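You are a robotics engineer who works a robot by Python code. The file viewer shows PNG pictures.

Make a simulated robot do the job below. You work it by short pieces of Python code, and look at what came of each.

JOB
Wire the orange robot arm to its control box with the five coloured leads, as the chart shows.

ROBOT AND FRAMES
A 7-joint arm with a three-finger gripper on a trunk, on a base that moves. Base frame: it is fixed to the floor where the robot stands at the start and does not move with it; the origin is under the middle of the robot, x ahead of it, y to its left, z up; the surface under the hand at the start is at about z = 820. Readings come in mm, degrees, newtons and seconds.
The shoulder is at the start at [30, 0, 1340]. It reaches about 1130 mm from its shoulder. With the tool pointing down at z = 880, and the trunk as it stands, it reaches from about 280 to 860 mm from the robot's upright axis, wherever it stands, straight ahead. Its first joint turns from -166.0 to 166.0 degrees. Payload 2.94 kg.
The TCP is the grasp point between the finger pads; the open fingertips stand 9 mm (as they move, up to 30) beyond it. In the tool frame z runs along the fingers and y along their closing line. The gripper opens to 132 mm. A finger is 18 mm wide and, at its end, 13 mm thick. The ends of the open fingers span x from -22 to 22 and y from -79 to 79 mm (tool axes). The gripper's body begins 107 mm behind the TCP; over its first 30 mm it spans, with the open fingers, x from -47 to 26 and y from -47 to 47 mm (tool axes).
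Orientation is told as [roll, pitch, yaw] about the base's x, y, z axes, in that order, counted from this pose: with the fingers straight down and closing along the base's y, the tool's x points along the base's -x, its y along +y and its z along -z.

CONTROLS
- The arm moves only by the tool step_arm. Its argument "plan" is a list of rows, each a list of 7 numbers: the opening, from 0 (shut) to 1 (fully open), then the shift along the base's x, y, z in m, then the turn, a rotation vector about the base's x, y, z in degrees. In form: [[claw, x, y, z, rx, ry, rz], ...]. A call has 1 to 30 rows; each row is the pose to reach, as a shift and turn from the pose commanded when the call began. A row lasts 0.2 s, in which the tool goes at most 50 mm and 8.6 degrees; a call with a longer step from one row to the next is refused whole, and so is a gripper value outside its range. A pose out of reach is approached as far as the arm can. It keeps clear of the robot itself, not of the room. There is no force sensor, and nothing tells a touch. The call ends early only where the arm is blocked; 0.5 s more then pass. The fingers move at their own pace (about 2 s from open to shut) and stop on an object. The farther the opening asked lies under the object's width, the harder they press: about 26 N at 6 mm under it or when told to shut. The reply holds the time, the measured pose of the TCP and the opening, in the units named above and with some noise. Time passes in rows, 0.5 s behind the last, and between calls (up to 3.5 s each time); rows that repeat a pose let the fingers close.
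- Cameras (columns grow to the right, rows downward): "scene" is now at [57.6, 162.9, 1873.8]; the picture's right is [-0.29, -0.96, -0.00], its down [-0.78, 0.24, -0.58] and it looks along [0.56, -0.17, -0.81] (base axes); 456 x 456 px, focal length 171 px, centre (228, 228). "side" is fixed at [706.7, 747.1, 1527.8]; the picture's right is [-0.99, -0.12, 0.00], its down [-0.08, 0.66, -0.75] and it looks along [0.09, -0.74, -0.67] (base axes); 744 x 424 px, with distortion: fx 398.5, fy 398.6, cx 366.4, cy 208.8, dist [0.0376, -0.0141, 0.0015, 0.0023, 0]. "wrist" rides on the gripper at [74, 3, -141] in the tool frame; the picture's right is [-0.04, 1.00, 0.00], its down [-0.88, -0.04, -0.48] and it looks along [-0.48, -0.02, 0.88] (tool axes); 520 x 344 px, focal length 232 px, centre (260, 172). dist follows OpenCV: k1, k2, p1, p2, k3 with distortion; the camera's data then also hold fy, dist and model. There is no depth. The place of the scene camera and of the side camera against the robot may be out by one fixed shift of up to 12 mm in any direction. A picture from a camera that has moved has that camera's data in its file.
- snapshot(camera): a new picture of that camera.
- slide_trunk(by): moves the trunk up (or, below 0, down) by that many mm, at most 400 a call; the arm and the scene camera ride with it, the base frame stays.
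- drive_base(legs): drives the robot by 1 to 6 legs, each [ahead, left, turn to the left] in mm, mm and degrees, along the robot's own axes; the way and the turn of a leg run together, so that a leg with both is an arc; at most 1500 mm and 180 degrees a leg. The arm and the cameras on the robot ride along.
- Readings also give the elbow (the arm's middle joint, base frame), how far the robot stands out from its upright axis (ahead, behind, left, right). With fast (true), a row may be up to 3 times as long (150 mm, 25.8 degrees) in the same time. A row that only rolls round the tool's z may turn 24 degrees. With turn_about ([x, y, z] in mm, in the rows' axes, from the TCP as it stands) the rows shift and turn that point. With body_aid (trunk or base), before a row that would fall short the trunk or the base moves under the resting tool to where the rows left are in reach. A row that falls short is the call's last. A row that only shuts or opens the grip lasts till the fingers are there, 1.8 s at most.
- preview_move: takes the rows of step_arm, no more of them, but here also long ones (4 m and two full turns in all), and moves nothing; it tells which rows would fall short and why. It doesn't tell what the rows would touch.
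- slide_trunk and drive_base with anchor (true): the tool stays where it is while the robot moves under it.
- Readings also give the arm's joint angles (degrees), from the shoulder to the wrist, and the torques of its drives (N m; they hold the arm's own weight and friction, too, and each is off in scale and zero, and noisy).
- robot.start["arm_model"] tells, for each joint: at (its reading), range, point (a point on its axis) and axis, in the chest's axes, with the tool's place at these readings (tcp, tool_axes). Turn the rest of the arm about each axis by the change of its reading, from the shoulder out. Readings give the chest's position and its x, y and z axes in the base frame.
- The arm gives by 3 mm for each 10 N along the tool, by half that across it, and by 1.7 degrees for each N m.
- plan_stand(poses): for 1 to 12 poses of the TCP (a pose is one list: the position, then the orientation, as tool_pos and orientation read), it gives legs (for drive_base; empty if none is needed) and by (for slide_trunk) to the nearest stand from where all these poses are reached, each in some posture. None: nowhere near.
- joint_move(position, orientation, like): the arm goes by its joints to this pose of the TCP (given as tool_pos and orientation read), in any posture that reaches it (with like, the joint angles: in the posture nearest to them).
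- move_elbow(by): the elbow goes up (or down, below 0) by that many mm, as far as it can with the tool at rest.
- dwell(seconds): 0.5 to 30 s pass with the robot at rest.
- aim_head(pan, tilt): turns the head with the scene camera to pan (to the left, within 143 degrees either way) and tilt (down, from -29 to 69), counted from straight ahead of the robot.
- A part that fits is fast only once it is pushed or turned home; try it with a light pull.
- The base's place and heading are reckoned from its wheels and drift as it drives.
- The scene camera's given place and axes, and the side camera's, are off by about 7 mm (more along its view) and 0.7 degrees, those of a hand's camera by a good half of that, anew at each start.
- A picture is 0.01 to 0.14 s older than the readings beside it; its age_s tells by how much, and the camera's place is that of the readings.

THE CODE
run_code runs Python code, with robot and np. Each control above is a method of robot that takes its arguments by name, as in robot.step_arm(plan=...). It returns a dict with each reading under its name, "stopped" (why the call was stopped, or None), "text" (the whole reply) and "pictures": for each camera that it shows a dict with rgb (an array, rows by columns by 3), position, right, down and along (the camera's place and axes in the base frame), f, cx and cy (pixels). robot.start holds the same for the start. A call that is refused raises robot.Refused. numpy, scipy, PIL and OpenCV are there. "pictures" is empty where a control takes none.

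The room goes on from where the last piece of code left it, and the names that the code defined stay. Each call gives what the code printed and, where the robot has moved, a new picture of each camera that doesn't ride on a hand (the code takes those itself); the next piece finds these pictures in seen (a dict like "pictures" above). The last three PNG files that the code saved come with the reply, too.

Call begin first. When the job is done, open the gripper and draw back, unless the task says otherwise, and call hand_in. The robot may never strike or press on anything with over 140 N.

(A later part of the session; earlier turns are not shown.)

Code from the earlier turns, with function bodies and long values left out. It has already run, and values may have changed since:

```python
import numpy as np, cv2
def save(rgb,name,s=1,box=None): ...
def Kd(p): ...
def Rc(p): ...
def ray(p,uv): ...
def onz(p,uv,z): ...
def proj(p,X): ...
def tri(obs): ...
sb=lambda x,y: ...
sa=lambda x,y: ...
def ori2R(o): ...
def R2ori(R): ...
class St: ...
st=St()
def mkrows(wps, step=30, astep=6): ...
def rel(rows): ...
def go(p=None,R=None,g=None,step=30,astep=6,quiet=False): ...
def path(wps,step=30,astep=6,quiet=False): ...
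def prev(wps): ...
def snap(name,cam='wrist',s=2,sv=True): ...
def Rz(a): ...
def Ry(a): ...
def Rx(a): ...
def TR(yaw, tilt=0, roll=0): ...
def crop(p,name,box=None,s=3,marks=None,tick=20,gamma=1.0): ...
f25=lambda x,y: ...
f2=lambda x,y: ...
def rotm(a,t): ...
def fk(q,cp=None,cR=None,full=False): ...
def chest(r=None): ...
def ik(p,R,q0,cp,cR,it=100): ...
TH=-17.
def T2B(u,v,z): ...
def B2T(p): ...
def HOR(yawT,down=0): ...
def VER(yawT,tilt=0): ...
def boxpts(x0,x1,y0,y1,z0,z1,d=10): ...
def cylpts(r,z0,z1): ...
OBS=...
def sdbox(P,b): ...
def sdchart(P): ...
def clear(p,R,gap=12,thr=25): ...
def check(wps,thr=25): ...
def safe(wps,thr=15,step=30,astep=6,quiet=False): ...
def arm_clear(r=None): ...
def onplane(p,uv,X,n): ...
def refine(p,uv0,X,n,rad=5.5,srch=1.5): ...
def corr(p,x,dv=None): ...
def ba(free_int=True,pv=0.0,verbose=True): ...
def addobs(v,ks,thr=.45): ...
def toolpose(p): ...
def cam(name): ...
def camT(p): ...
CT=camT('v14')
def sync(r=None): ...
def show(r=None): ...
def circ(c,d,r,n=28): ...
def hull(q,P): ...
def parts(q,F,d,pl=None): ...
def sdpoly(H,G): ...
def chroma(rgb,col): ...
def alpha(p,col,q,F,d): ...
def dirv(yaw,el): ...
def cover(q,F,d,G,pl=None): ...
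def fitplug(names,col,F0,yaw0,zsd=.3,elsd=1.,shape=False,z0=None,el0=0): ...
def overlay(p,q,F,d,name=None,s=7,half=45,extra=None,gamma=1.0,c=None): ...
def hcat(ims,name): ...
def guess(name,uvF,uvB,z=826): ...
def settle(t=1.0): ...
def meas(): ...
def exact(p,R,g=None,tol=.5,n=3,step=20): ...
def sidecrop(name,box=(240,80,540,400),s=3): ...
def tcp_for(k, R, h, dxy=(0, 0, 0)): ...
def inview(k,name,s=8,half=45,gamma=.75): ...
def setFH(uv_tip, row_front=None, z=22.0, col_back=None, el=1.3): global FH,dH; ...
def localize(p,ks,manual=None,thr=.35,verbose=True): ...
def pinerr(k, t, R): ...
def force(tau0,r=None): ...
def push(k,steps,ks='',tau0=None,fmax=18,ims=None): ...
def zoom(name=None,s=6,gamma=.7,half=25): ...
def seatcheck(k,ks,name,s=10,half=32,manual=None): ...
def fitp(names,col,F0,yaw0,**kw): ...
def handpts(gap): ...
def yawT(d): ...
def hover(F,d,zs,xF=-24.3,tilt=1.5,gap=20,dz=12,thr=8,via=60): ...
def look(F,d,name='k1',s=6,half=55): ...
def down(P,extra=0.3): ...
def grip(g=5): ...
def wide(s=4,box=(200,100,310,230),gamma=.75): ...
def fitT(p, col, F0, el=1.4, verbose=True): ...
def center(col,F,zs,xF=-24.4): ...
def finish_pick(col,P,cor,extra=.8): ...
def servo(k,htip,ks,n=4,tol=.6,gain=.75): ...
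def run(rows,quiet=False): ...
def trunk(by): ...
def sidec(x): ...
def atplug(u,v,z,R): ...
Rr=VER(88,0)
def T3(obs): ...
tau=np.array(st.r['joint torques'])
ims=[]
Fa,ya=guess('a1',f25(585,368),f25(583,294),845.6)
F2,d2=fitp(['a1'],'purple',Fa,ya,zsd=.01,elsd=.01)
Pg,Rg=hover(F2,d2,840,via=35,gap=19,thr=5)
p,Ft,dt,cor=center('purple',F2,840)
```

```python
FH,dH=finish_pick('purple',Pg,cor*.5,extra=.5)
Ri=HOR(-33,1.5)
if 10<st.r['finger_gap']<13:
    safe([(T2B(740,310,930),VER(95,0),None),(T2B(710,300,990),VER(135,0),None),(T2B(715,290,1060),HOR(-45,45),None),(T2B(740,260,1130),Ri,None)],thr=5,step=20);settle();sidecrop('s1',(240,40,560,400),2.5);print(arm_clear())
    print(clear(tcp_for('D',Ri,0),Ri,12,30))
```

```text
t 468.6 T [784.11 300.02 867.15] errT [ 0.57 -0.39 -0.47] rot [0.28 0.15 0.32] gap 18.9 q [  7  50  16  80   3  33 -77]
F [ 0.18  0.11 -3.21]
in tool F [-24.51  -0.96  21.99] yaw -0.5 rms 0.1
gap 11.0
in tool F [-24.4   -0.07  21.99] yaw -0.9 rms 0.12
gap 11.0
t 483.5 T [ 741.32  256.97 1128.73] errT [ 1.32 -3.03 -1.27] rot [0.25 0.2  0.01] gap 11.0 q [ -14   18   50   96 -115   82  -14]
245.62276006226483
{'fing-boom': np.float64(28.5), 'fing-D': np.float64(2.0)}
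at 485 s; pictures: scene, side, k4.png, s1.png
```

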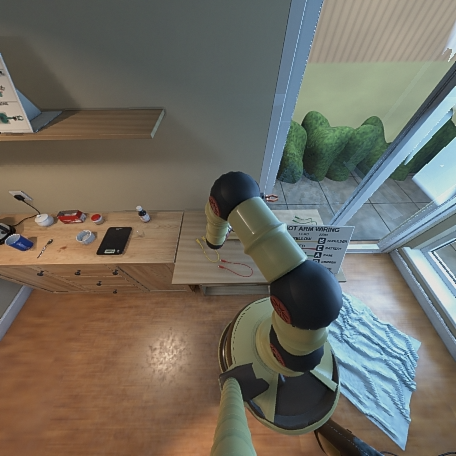

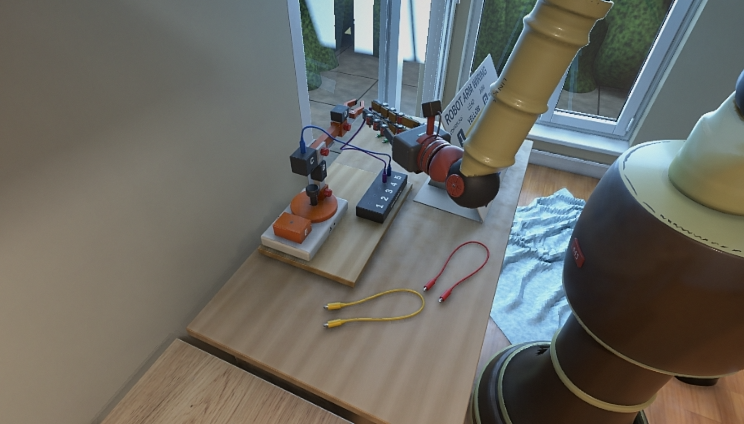

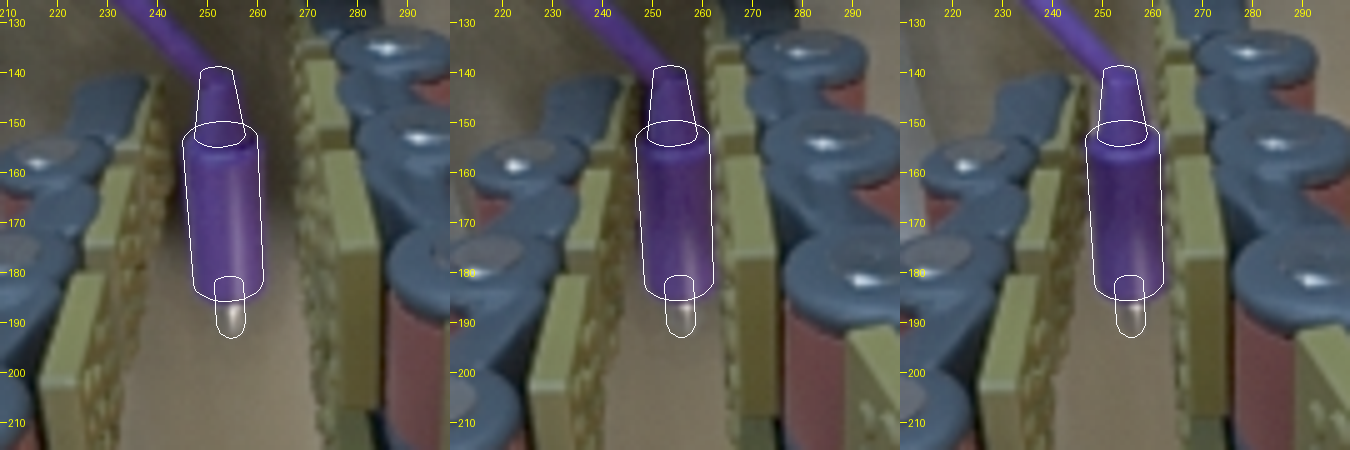

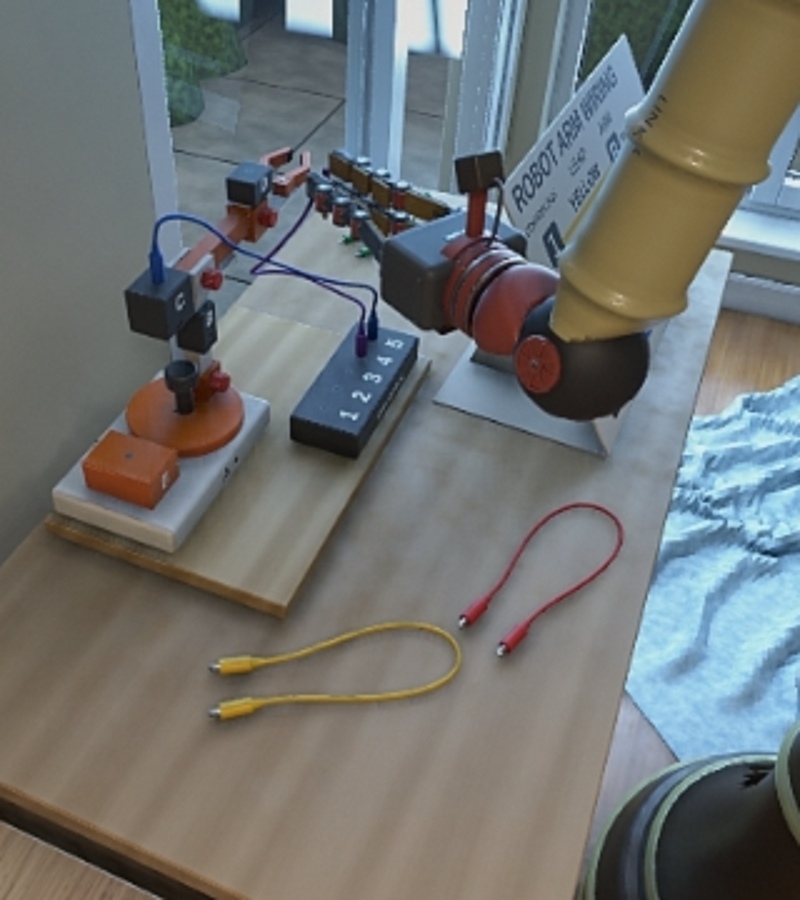

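```python
snap('a1')
safe([(atplug(840,170,1115,Ri),Ri,None),(tcp_for('D',Ri,32),Ri,None)],thr=10,step=10);settle()
p=inview('D','i1');save(p['rgb'],'i1f.png',2);sidecrop('s1',(240,40,560,400),2.5)
```

```text
t 489.2 T [ 866.5   157.91 1117.72] errT [-0.44 -0.29 -1.51] rot [ 0.21  0.23 -0.04] gap 11.0 q [   3   27   46   85 -130   74  -16]
socket in tool [-54.77  -0.65  23.27] minus plug front [-30.37  -0.58   1.28] px [256.75 211.71]
at 490 s; pictures: scene, side, i1.png, i1f.png, s1.png
```

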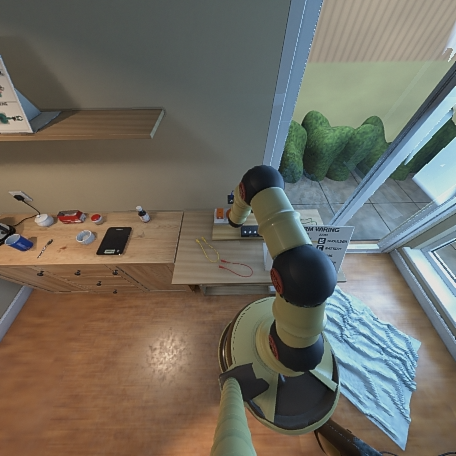

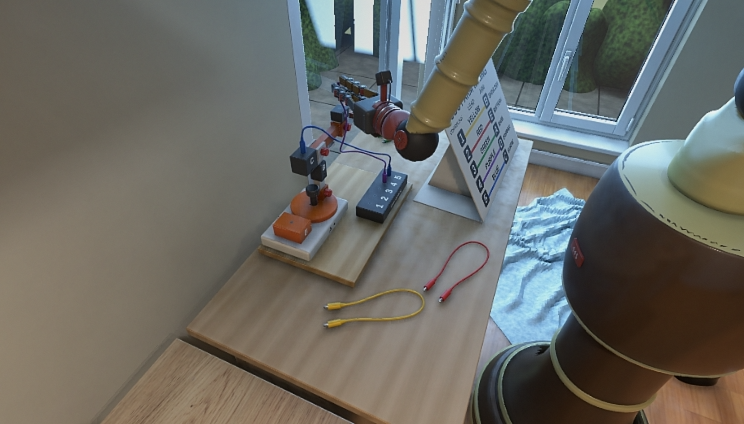

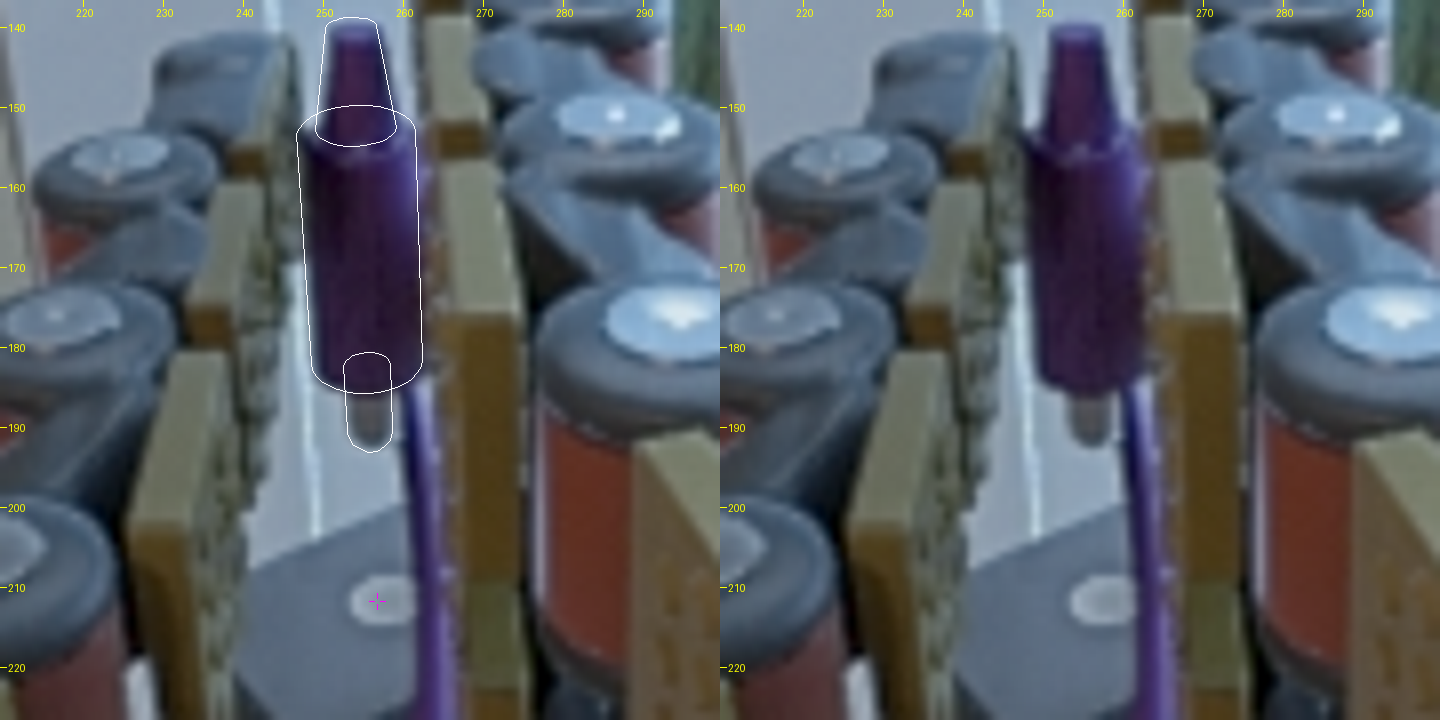

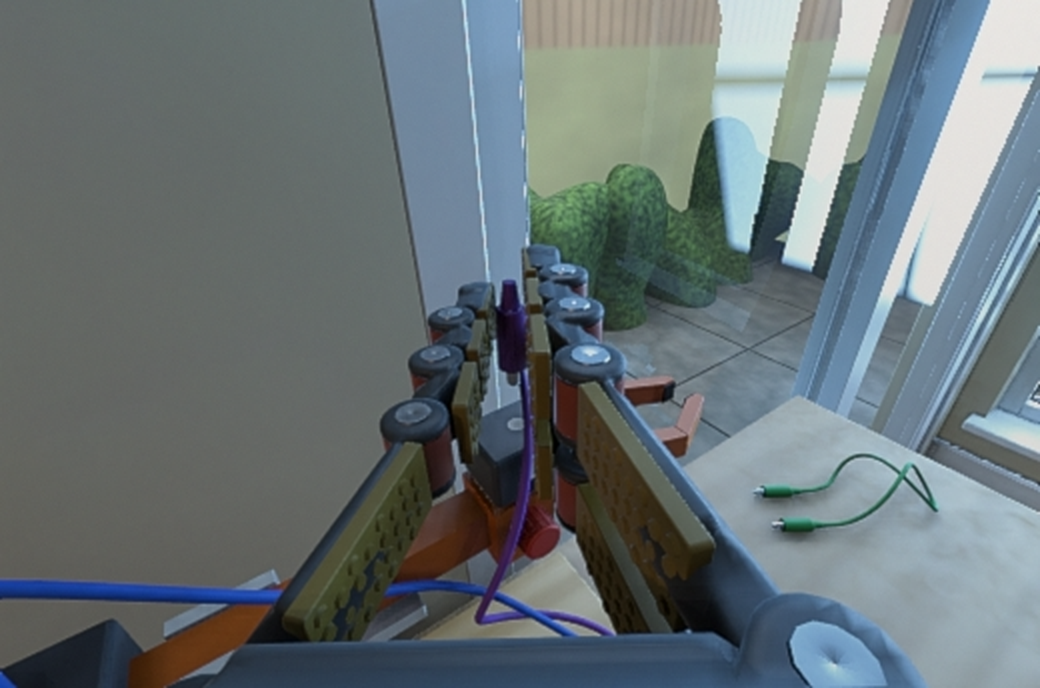

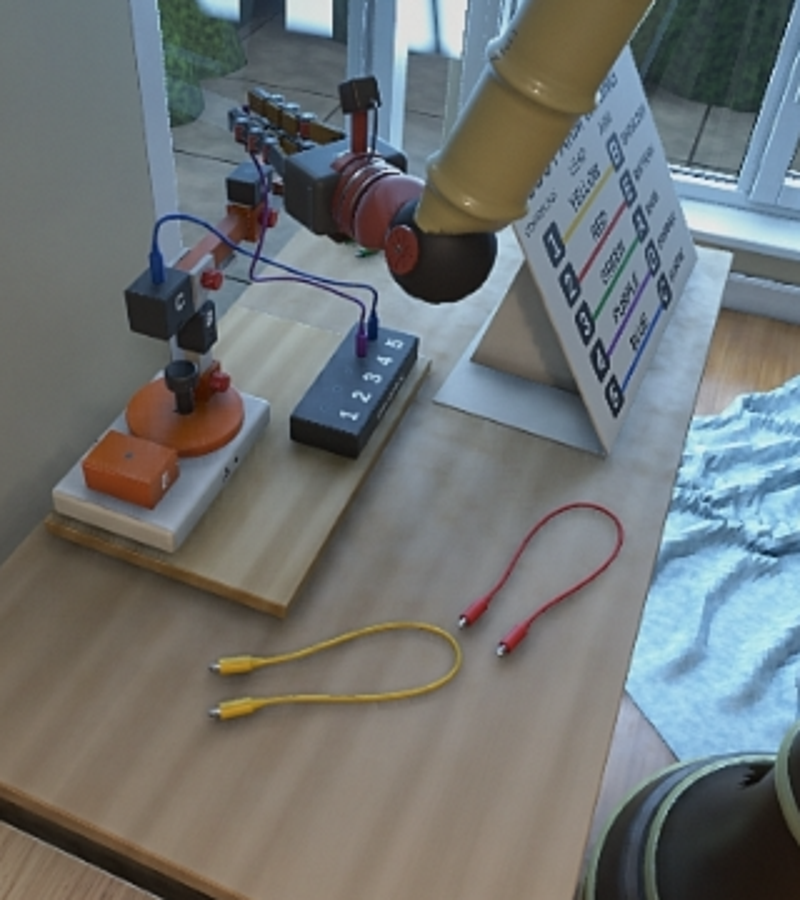

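```python
safe([(atplug(870,165,1105,Ri),Ri,None),(atplug(875,205,1105,Ri),Ri,None),(atplug(912,200,1095,Ri),Ri,None),(atplug(912,190,1080,Ri),Ri,None)],thr=10,step=8);settle();snap('a1');sidecrop('s1',(280,60,420,200),5)
```

```text
t 494.2 T [ 894.73  200.37 1104.93] errT [ 0.67 -1.19 -0.04] rot [0.14 0.22 0.3 ] gap 11.0 q [  -1   32   44   79 -127   73  -19]
at 495 s; pictures: scene, side, a1.png, s1.png
```

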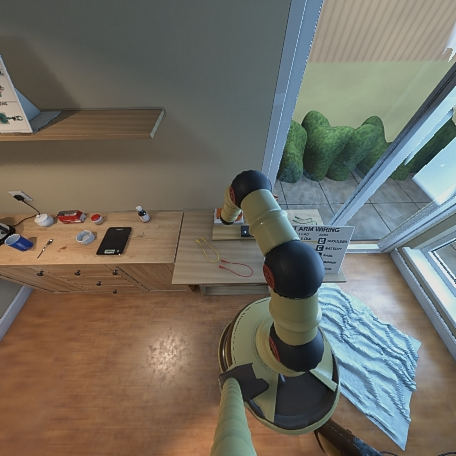

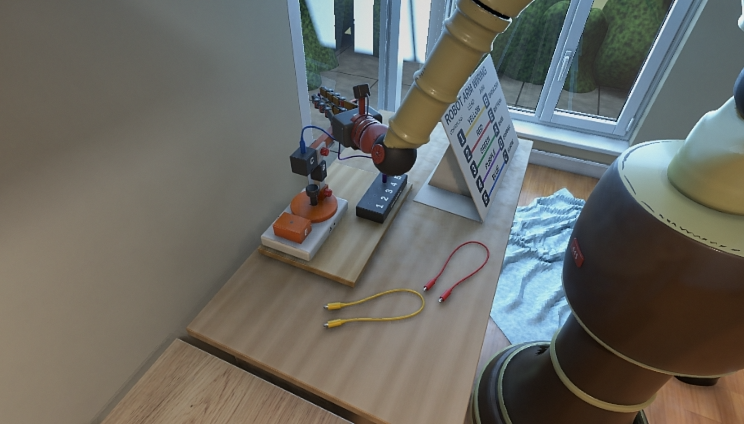

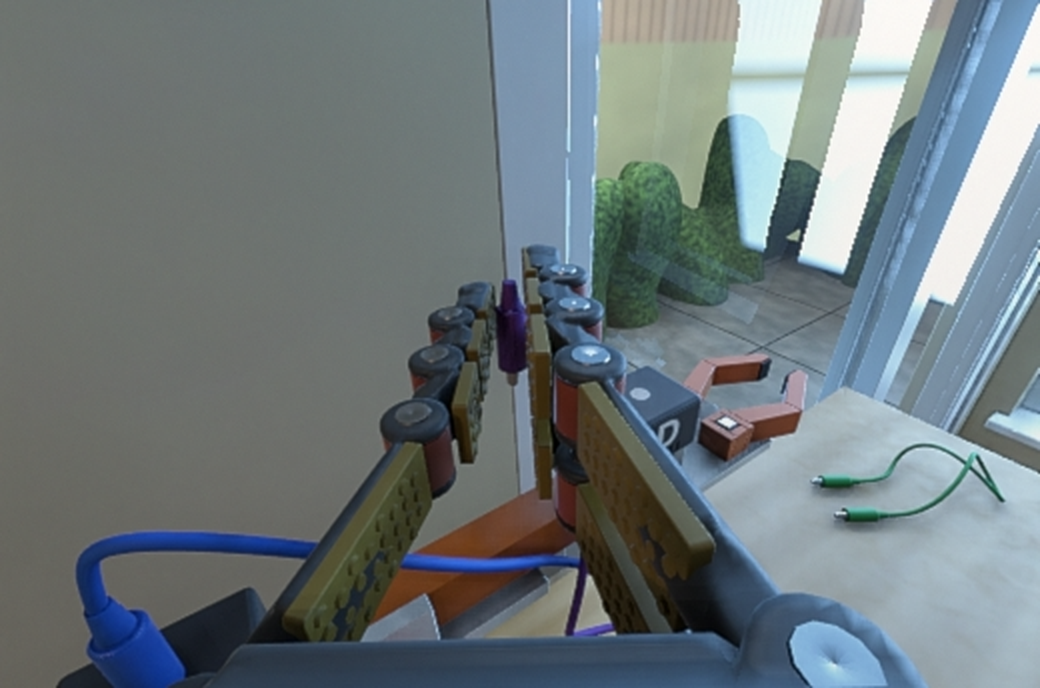

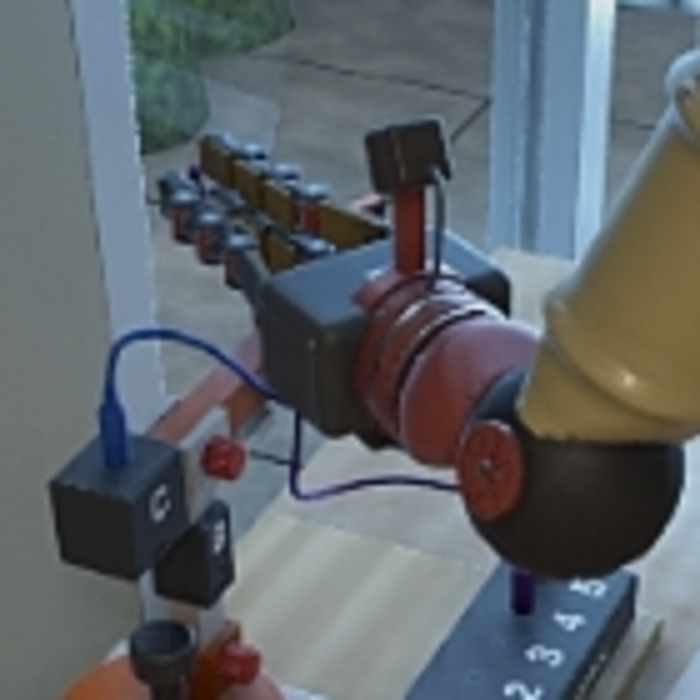

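```python
safe([(atplug(912,188,1072,Ri),Ri,None),(atplug(912,150,1072,Ri),Ri,None)],thr=7,step=6);settle();snap('a1')
safe([(atplug(908,147,1080,Ri),Ri,None),(tcp_for('D',Ri,18),Ri,None)],thr=7,step=5);settle()
setFH((255.8,192.4),186.2,22.,254.2)
p=inview('D','i1');save(p['rgb'],'i1f.png',2)
```

```text
t 497.4 T [ 895.09  161.42 1095.12] errT [ 1.03 -0.15 -1.85] rot [0.09 0.26 0.49] gap 11.0 q [   3   32   45   80 -131   73  -17]
t 500.3 T [ 867.83  157.86 1102.93] errT [ 0.89 -0.34 -2.3 ] rot [0.15 0.27 0.42] gap 11.0 q [   3   28   47   84 -131   74  -16]
FH [-24.31  -0.01  22.  ] dH [-99.94  -2.49   2.27] res [ 0.    0.6  -0.57 -0.  ]
socket in tool [-40.08   0.14  21.49] minus plug front [-15.76   0.15  -0.51] px [256.75 198.82]
at 501 s; pictures: scene, side, a1.png, i1.png, i1f.png
```

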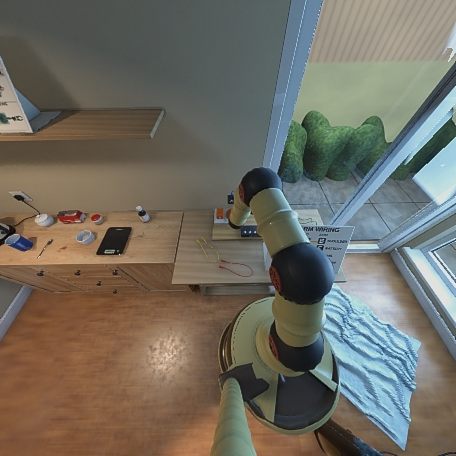

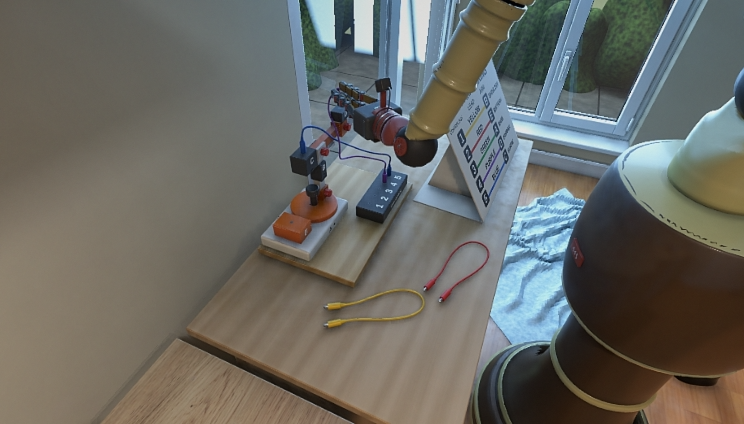

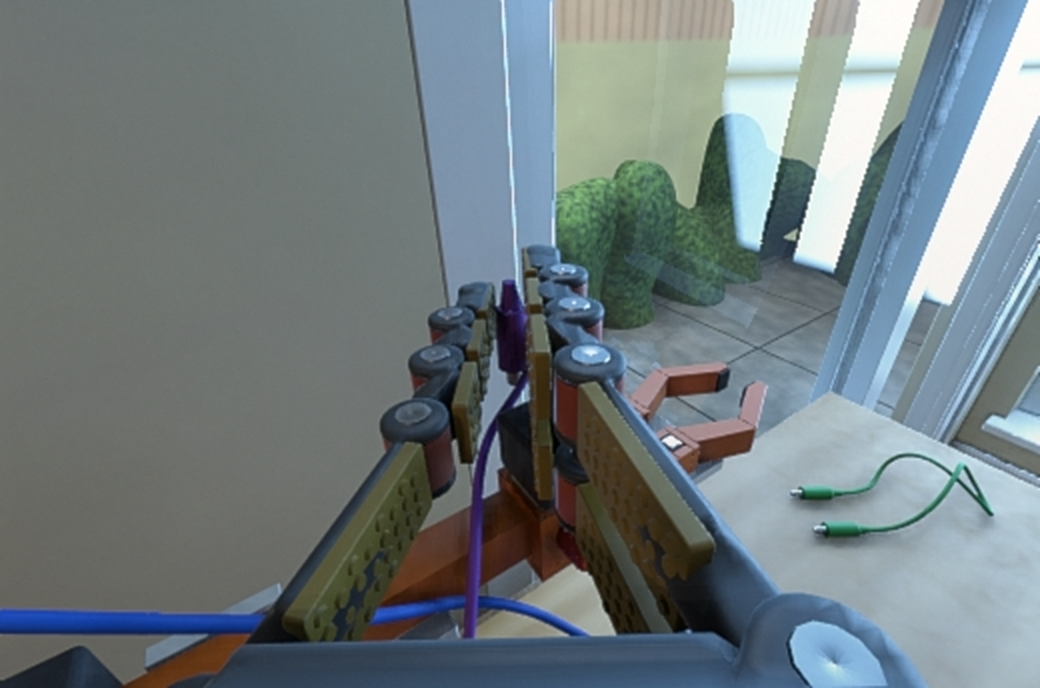

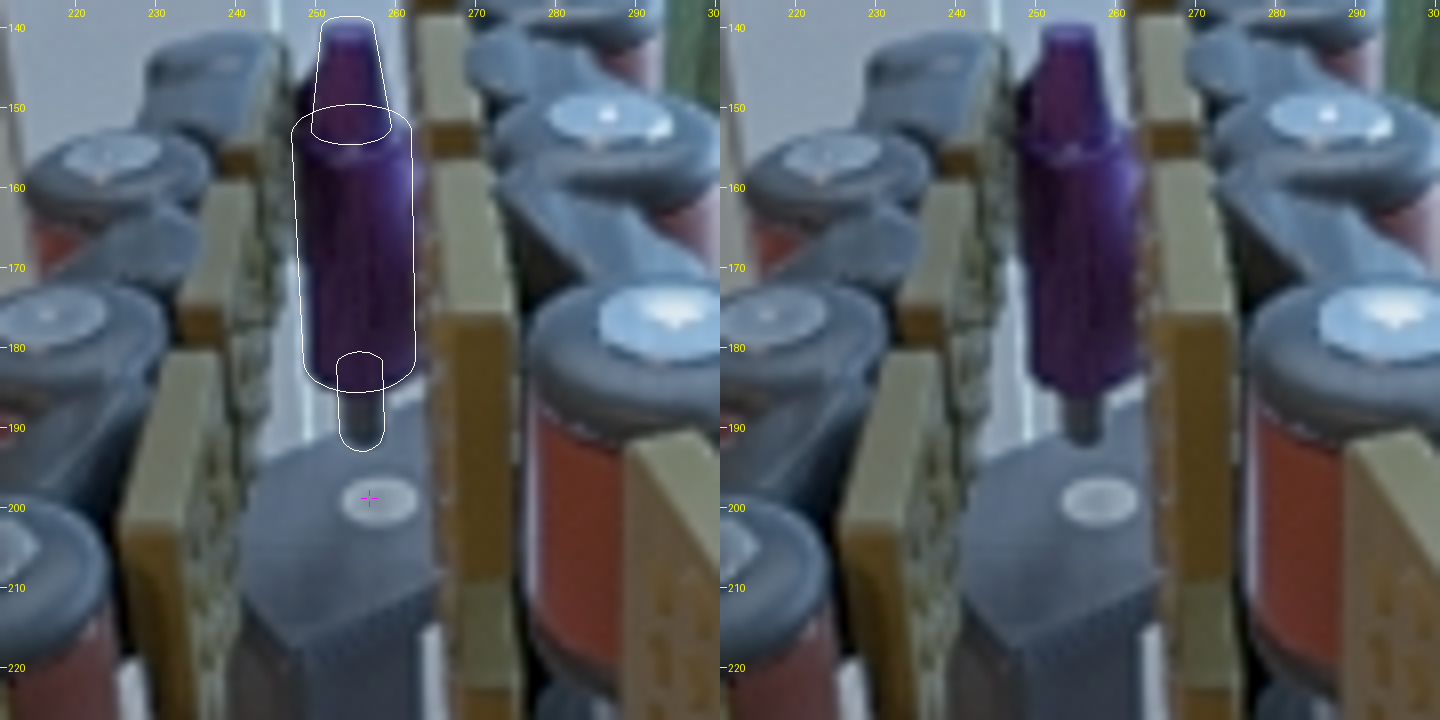

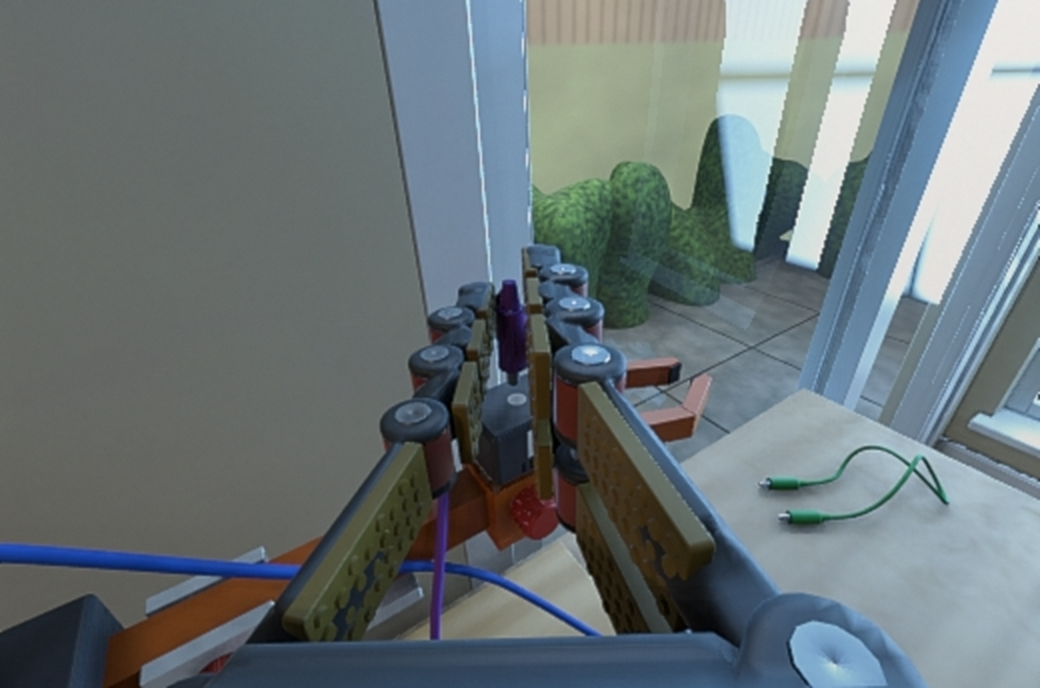

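```python
e,h=servo('D',5,'D',n=3,tol=.7)
ims=[];tau0=push('D',[3,2,2,2],ks='',fmax=6,ims=ims);hcat(ims,'i2')
```

```text
loc {'D': [258.1, 198.9]} dT [0.65 0.75 0.06] res 0.06
  lateral T [1.68 0.66 0.  ] tool [ 0.03 -1.46  1.06] h 5.81
loc {'D': [256.9, 197.4]} dT [ 0.67  1.46 -0.04] res 0.07
  lateral T [0.28 0.41 0.  ] tool [ 0.   -0.49  0.01] h 4.96
cmd h 4.3 meas h 1.3 lat tool [0.   1.03 0.02] F(T) [-0.23 -0.12 -0.16] rot [ 0.43 -0.33  0.02] gap 11.0
cmd h 2.3 meas h -0.6 lat tool [0.01 1.16 0.34] F(T) [ 0.53 -0.09 -0.32] rot [ 0.31 -0.23 -0.03] gap 11.0
cmd h 0.3 meas h -1.1 lat tool [-0.    1.04 -0.02] F(T) [ 0.06  1.18 -1.8 ] rot [ 0.38 -0.16 -0.09] gap 11.0
cmd h -1.7 meas h -0.7 lat tool [-0.01  0.77 -0.36] F(T) [ 1.07  0.64 -3.35] rot [ 0.4  -0.11 -0.1 ] gap 11.0
at 507 s; pictures: scene, side, i2.png
```

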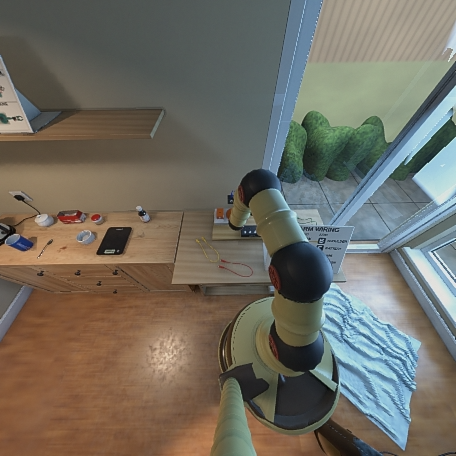

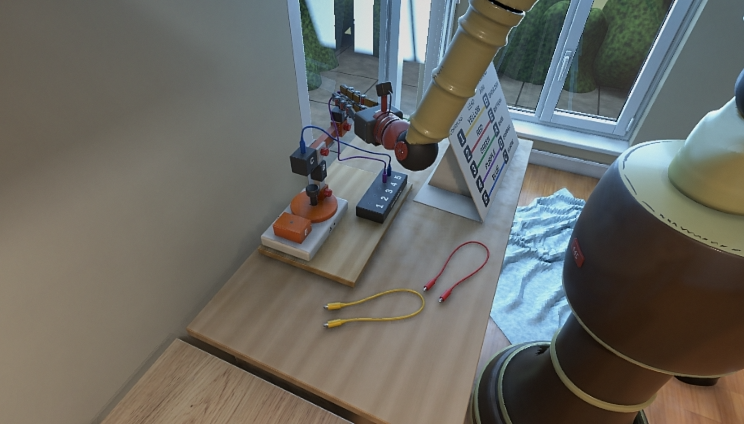

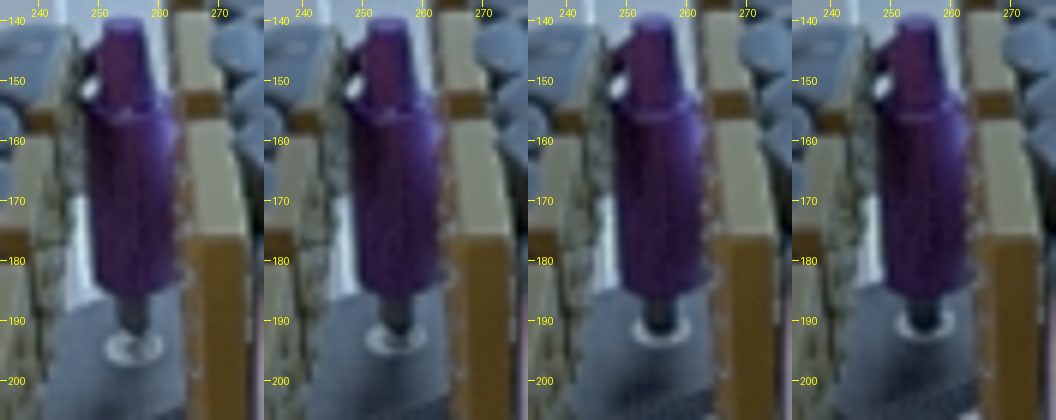

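```python
ims=[];push('D',[2.5,2.5,2.5,2,2,2,2,2],ks='',tau0=tau0,fmax=18,ims=ims);hcat(ims[-6:],'i2')
```

```text
cmd h -4.2 meas h -3.2 lat tool [0.   0.62 0.18] F(T) [ 2.02  0.8  -5.83] rot [ 0.38 -0.04 -0.09] gap 11.0
cmd h -6.7 meas h -3.7 lat tool [ 0.03 -0.05  1.56] F(T) [ 2.37  1.11 -9.37] rot [ 0.36  0.25 -0.03] gap 11.0
cmd h -9.2 meas h -5.6 lat tool [ 0.04 -1.13  2.11] F(T) [  3.25   1.43 -12.39] rot [ 0.3   0.44 -0.07] gap 11.0
cmd h -11.2 meas h -8.7 lat tool [0.02 1.53 1.1 ] F(T) [ 0.72  1.18 -9.7 ] rot [0.26 0.35 0.01] gap 11.0
cmd h -13.2 meas h -9.1 lat tool [ 0.02 -0.35  1.32] F(T) [  3.39   1.16 -12.29] rot [0.33 0.47 0.01] gap 11.0
cmd h -15.2 meas h -8.8 lat tool [0.02 0.46 0.99] F(T) [  2.52   1.7  -14.83] rot [0.35 0.66 0.07] gap 11.0
cmd h -17.2 meas h -10.7 lat tool [0.02 0.86 1.85] F(T) [  4.91   2.33 -17.56] rot [-0.04  0.95 -0.06] gap 11.0
cmd h -19.2 meas h -11.5 lat tool [0.01 1.91 1.42] F(T) [  5.29   2.56 -21.39] rot [-0.17  1.16  0.03] gap 11.0
at 516 s; pictures: scene, side, i2.png
```

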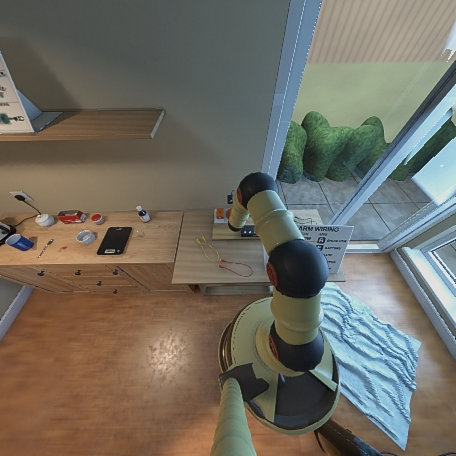

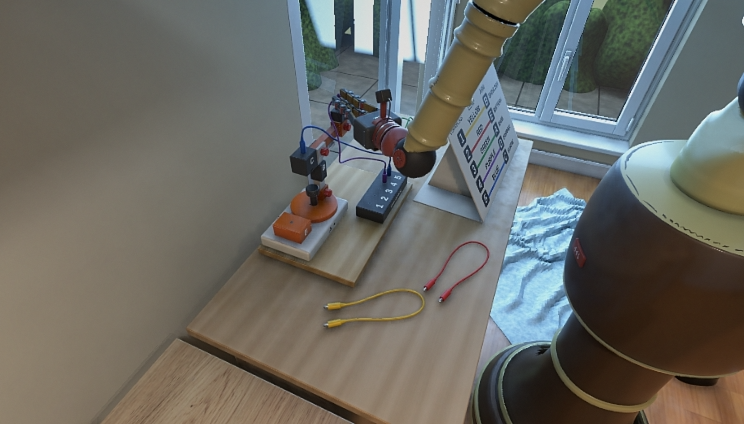

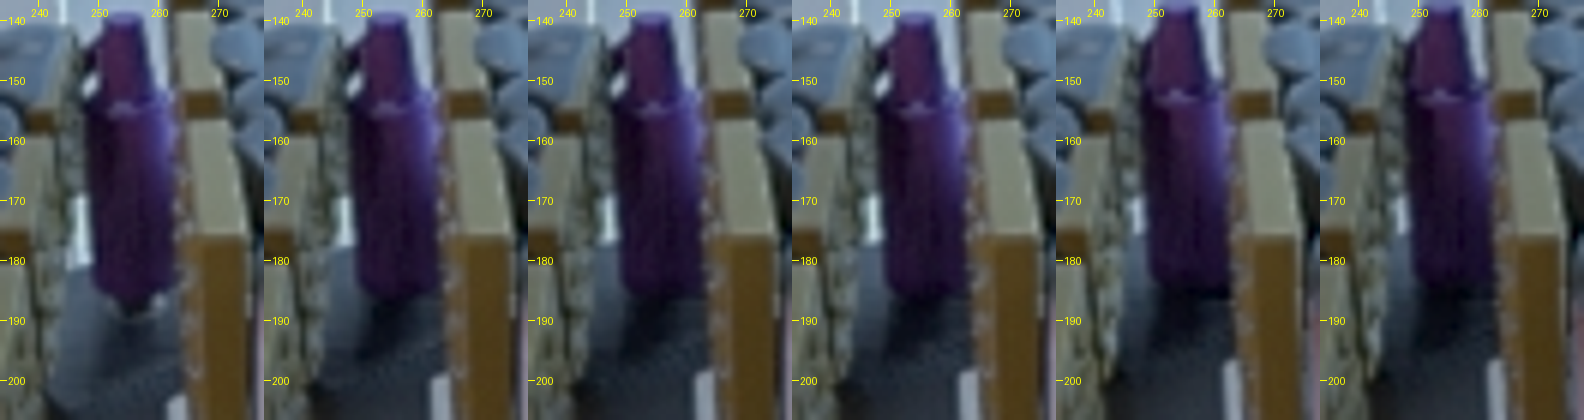

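```python
push('D',[-4.5,-4,-1.8],ks='',tau0=tau0,fmax=30)
go(st.p-[0,0,.5],quiet=True);go(g=19/132,quiet=True);settle(1.5)
go(st.p+[0,0,3]-st.R[:,2]*28,step=8,quiet=True)
go(st.p-st.R[:,2]*10+[0,0,8],g=40/132,step=8,quiet=True);settle(1.5)
p,q=seatcheck('D','','i1');save(p['rgb'],'i1f.png',2)
safe([(st.p-st.R[:,2]*70+[0,0,30],None,None)],thr=10);settle();sidecrop('s1',(280,80,440,240),5)
```

```text
cmd h -14.7 meas h -10.9 lat tool [ 0.01 -0.59  1.02] F(T) [  1.72   1.66 -10.83] rot [0.06 0.64 0.04] gap 11.0
cmd h -10.7 meas h -9.5 lat tool [ 0.01 -0.36  0.59] F(T) [-3.12  1.27 -2.75] rot [0.36 0.16 0.04] gap 11.0
cmd h -8.9 meas h -10.1 lat tool [0.07 0.99 2.47] F(T) [-4.35  0.    2.82] rot [ 0.36 -0.15 -0.1 ] gap 11.0
loc {} dT [0. 0. 0.] res None
t 527.6 T [ 776.06  215.87 1131.81] errT [ 0.92 -0.63  0.26] rot [0.03 0.15 0.36] gap 40.1 q [  -7   19   50   95 -122   79  -14]
at 529 s; pictures: scene, side, i1.png, i1f.png, s1.png
```

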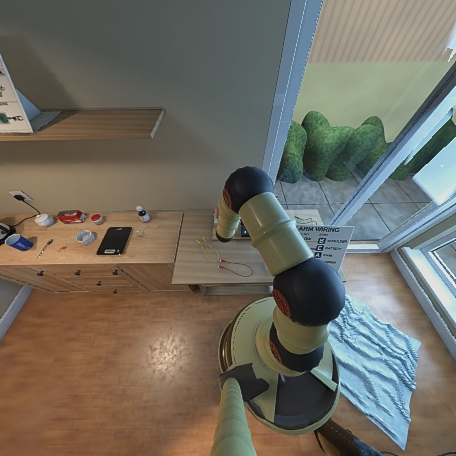

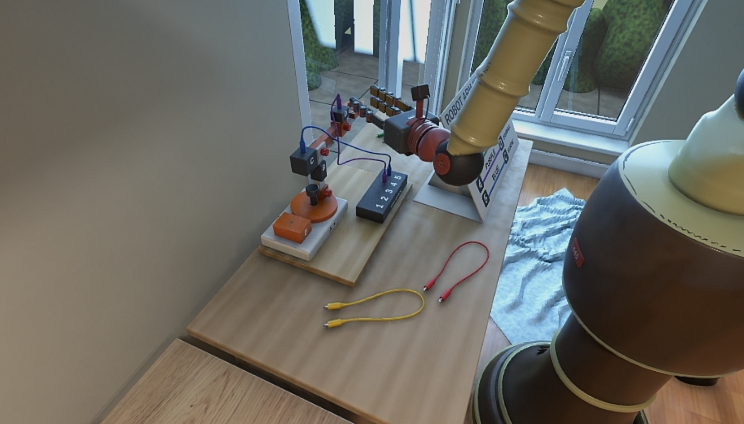

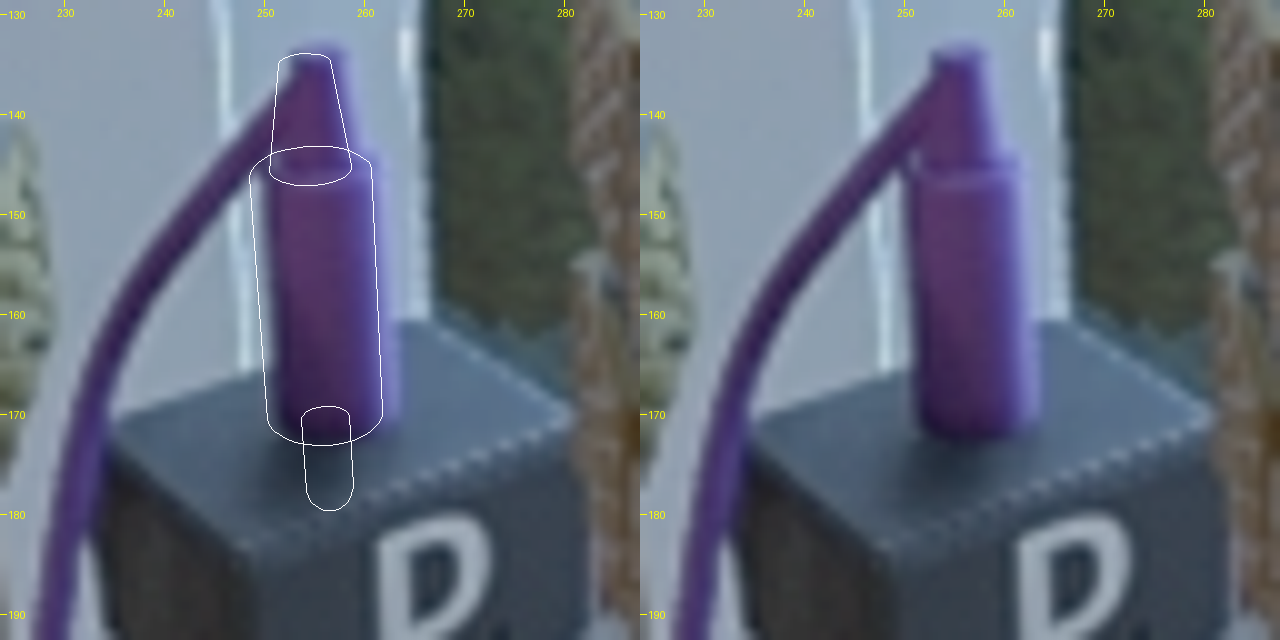

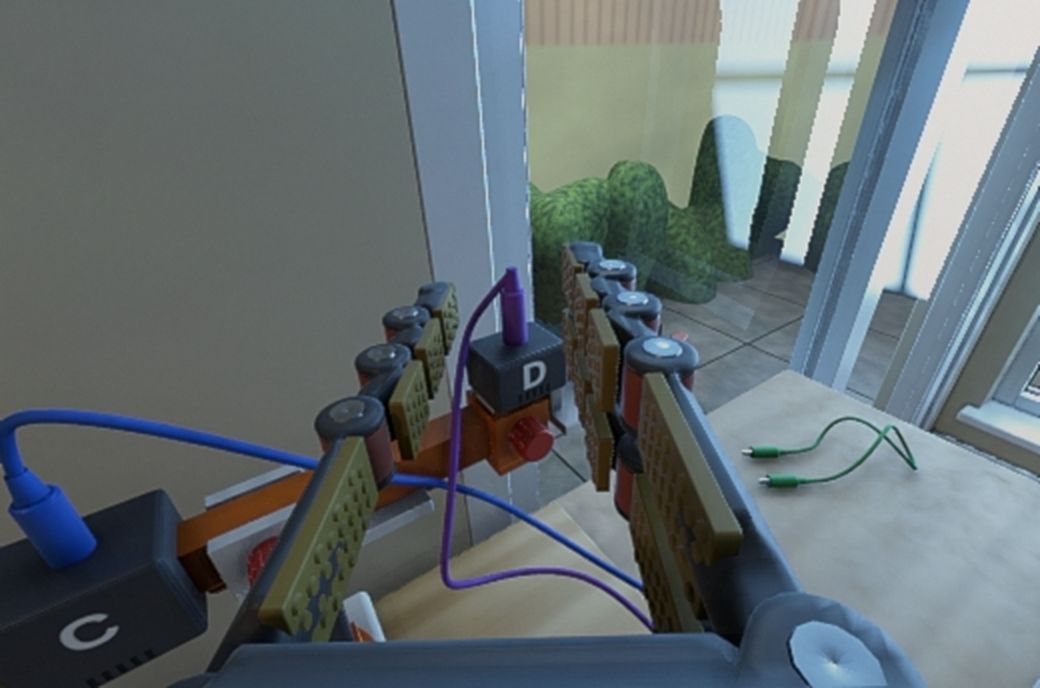

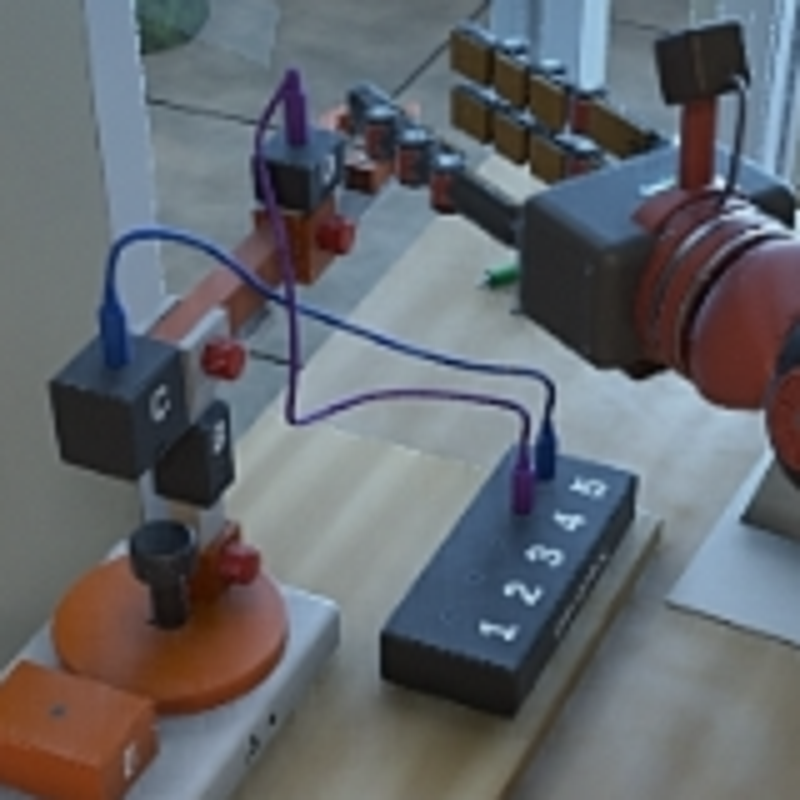

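```python
for uv in [(507,224),(486,211),(488,258),(467,246)]: print(B2T(onz(cam('v9'),f2(*uv),826)))
def armc(q,cp,cR):
    p,R,pts,ax=fk(q,cp,cR,True);P=np.vstack([np.linspace(pts[3],pts[4],6),np.linspace(pts[4],pts[5],12),np.linspace(pts[2],pts[3],6)])@Rz(TH)
    return round(sdchart(P).min()-60)
cp,cR=chest()
for dz in (0,60):
  for s in ([35,50,20,50,0,55,-90],[35,40,40,40,0,55,-90]):
    q,ok=ik(T2B(870,-165,847),VER(65,1.5),s,cp+[0,0,dz],cR);print(dz,ok,q.round(),armc(q,cp+[0,0,dz],cR))
safe([(T2B(720,260,1190),HOR(-45,45),None),(T2B(720,220,1220),VER(135,0),None),(T2B(750,50,1220),VER(90,0),None),(T2B(810,-130,1150),VER(65,0),None)],thr=20);print(arm_clear())
safe([(T2B(840,-150,1020),VER(65,0),None)],thr=20);print(arm_clear())
safe([(T2B(855,-160,950),VER(65,0),60/132)],thr=20);print(arm_clear());settle();snap('a1',s=2.5)
```

```text
[ 863.71 -116.83  826.  ]
[ 849.91 -136.85  826.  ]
[ 897.97 -138.71  826.  ]
[ 884.26 -159.24  826.  ]
0 True [ 42.  75.  14.  33.   2.  58. -91.] 85
0 True [ 42.  73.  25.  21.   2.  62. -91.] 73
60 True [ 42.  84.  11.  27.   2.  58. -91.] 86
60 True [ 42.  82.  20.  16.   2.  61. -91.] 75
t 536.6 T [ 811.37 -129.87 1145.97] errT [ 1.37  0.13 -4.03] rot [ 0.06 -0.15  0.2 ] gap 40.1 q [ 41  42   7  66   0  65 -90]
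307.57834150960525
t 538.2 T [ 841.73 -150.48 1017.83] errT [ 1.73 -0.48 -2.17] rot [-0.03 -0.09  0.4 ] gap 40.1 q [ 42  54   9  58   0  59 -90]
214.33895600240749
t 540.0 T [ 857.82 -158.07  947.8 ] errT [ 2.82  1.93 -2.2 ] rot [ 0.05 -0.05  0.3 ] gap 59.9 q [ 42  62   9  52   0  57 -90]
168.2419920598107
at 541 s; pictures: scene, side, a1.png
```

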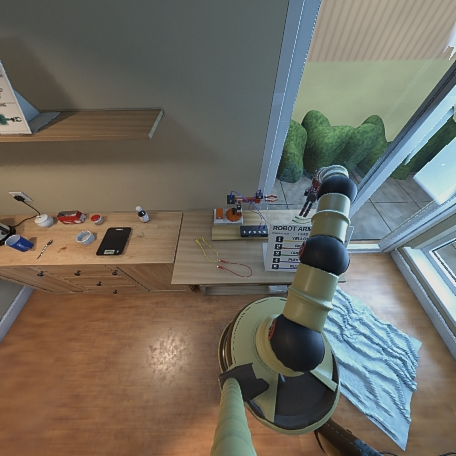

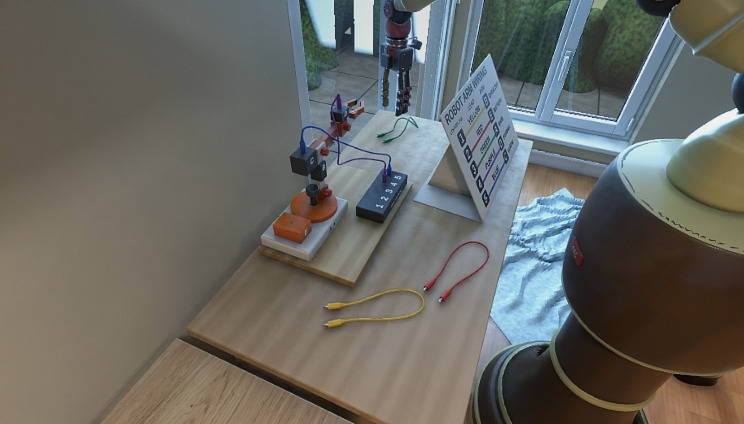

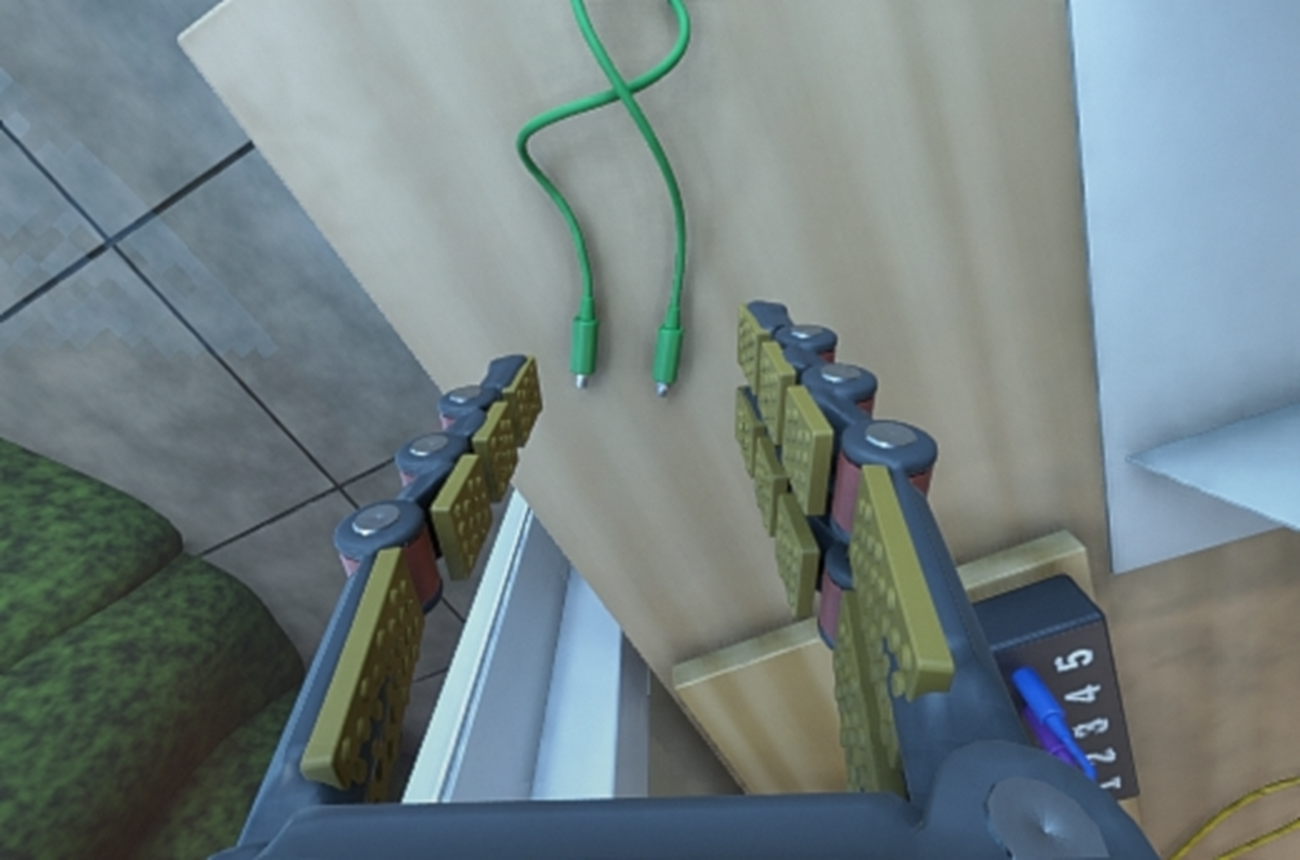

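```python
Fa,ya=guess('a1',f25(664,380),f25(672,328),825.8)
F2,d2=fitp(['a1'],'green',Fa,ya,zsd=.01,elsd=.01)
Pg,Rg=hover(F2,d2,820,via=45);print(arm_clear(),st.r['joint angles'])
p,Ft,dt,cor=center('green',F2,820);overlay(p,CT,Ft,dt,'k1',s=6,half=55,gamma=.75);print(B2T(cor))
```

```text
plug T [ 866.95 -116.91  825.8 ] yawT 55.6 el -0.0 r,L [ 6.  26.4] rms 0.21
clear at grip {'fing-table': -1.0}
exact: T [ 854.54 -136.5   858.72] res [ 1.49  1.41 -0.38] off [-0.13  1.59  1.17] rot [ 0.11 -0.13  0.05] gap 20.1
106.23716984565138 [40.9, 66.9, 11.7, 50.9, 2.1, 49.8, -81.1]
in tool F [-22.16   1.54  33.99] yaw 0.6 rms 0.08
[-2.37 -1.09 -0.07]
at 547 s; pictures: scene, side, k1.png
```

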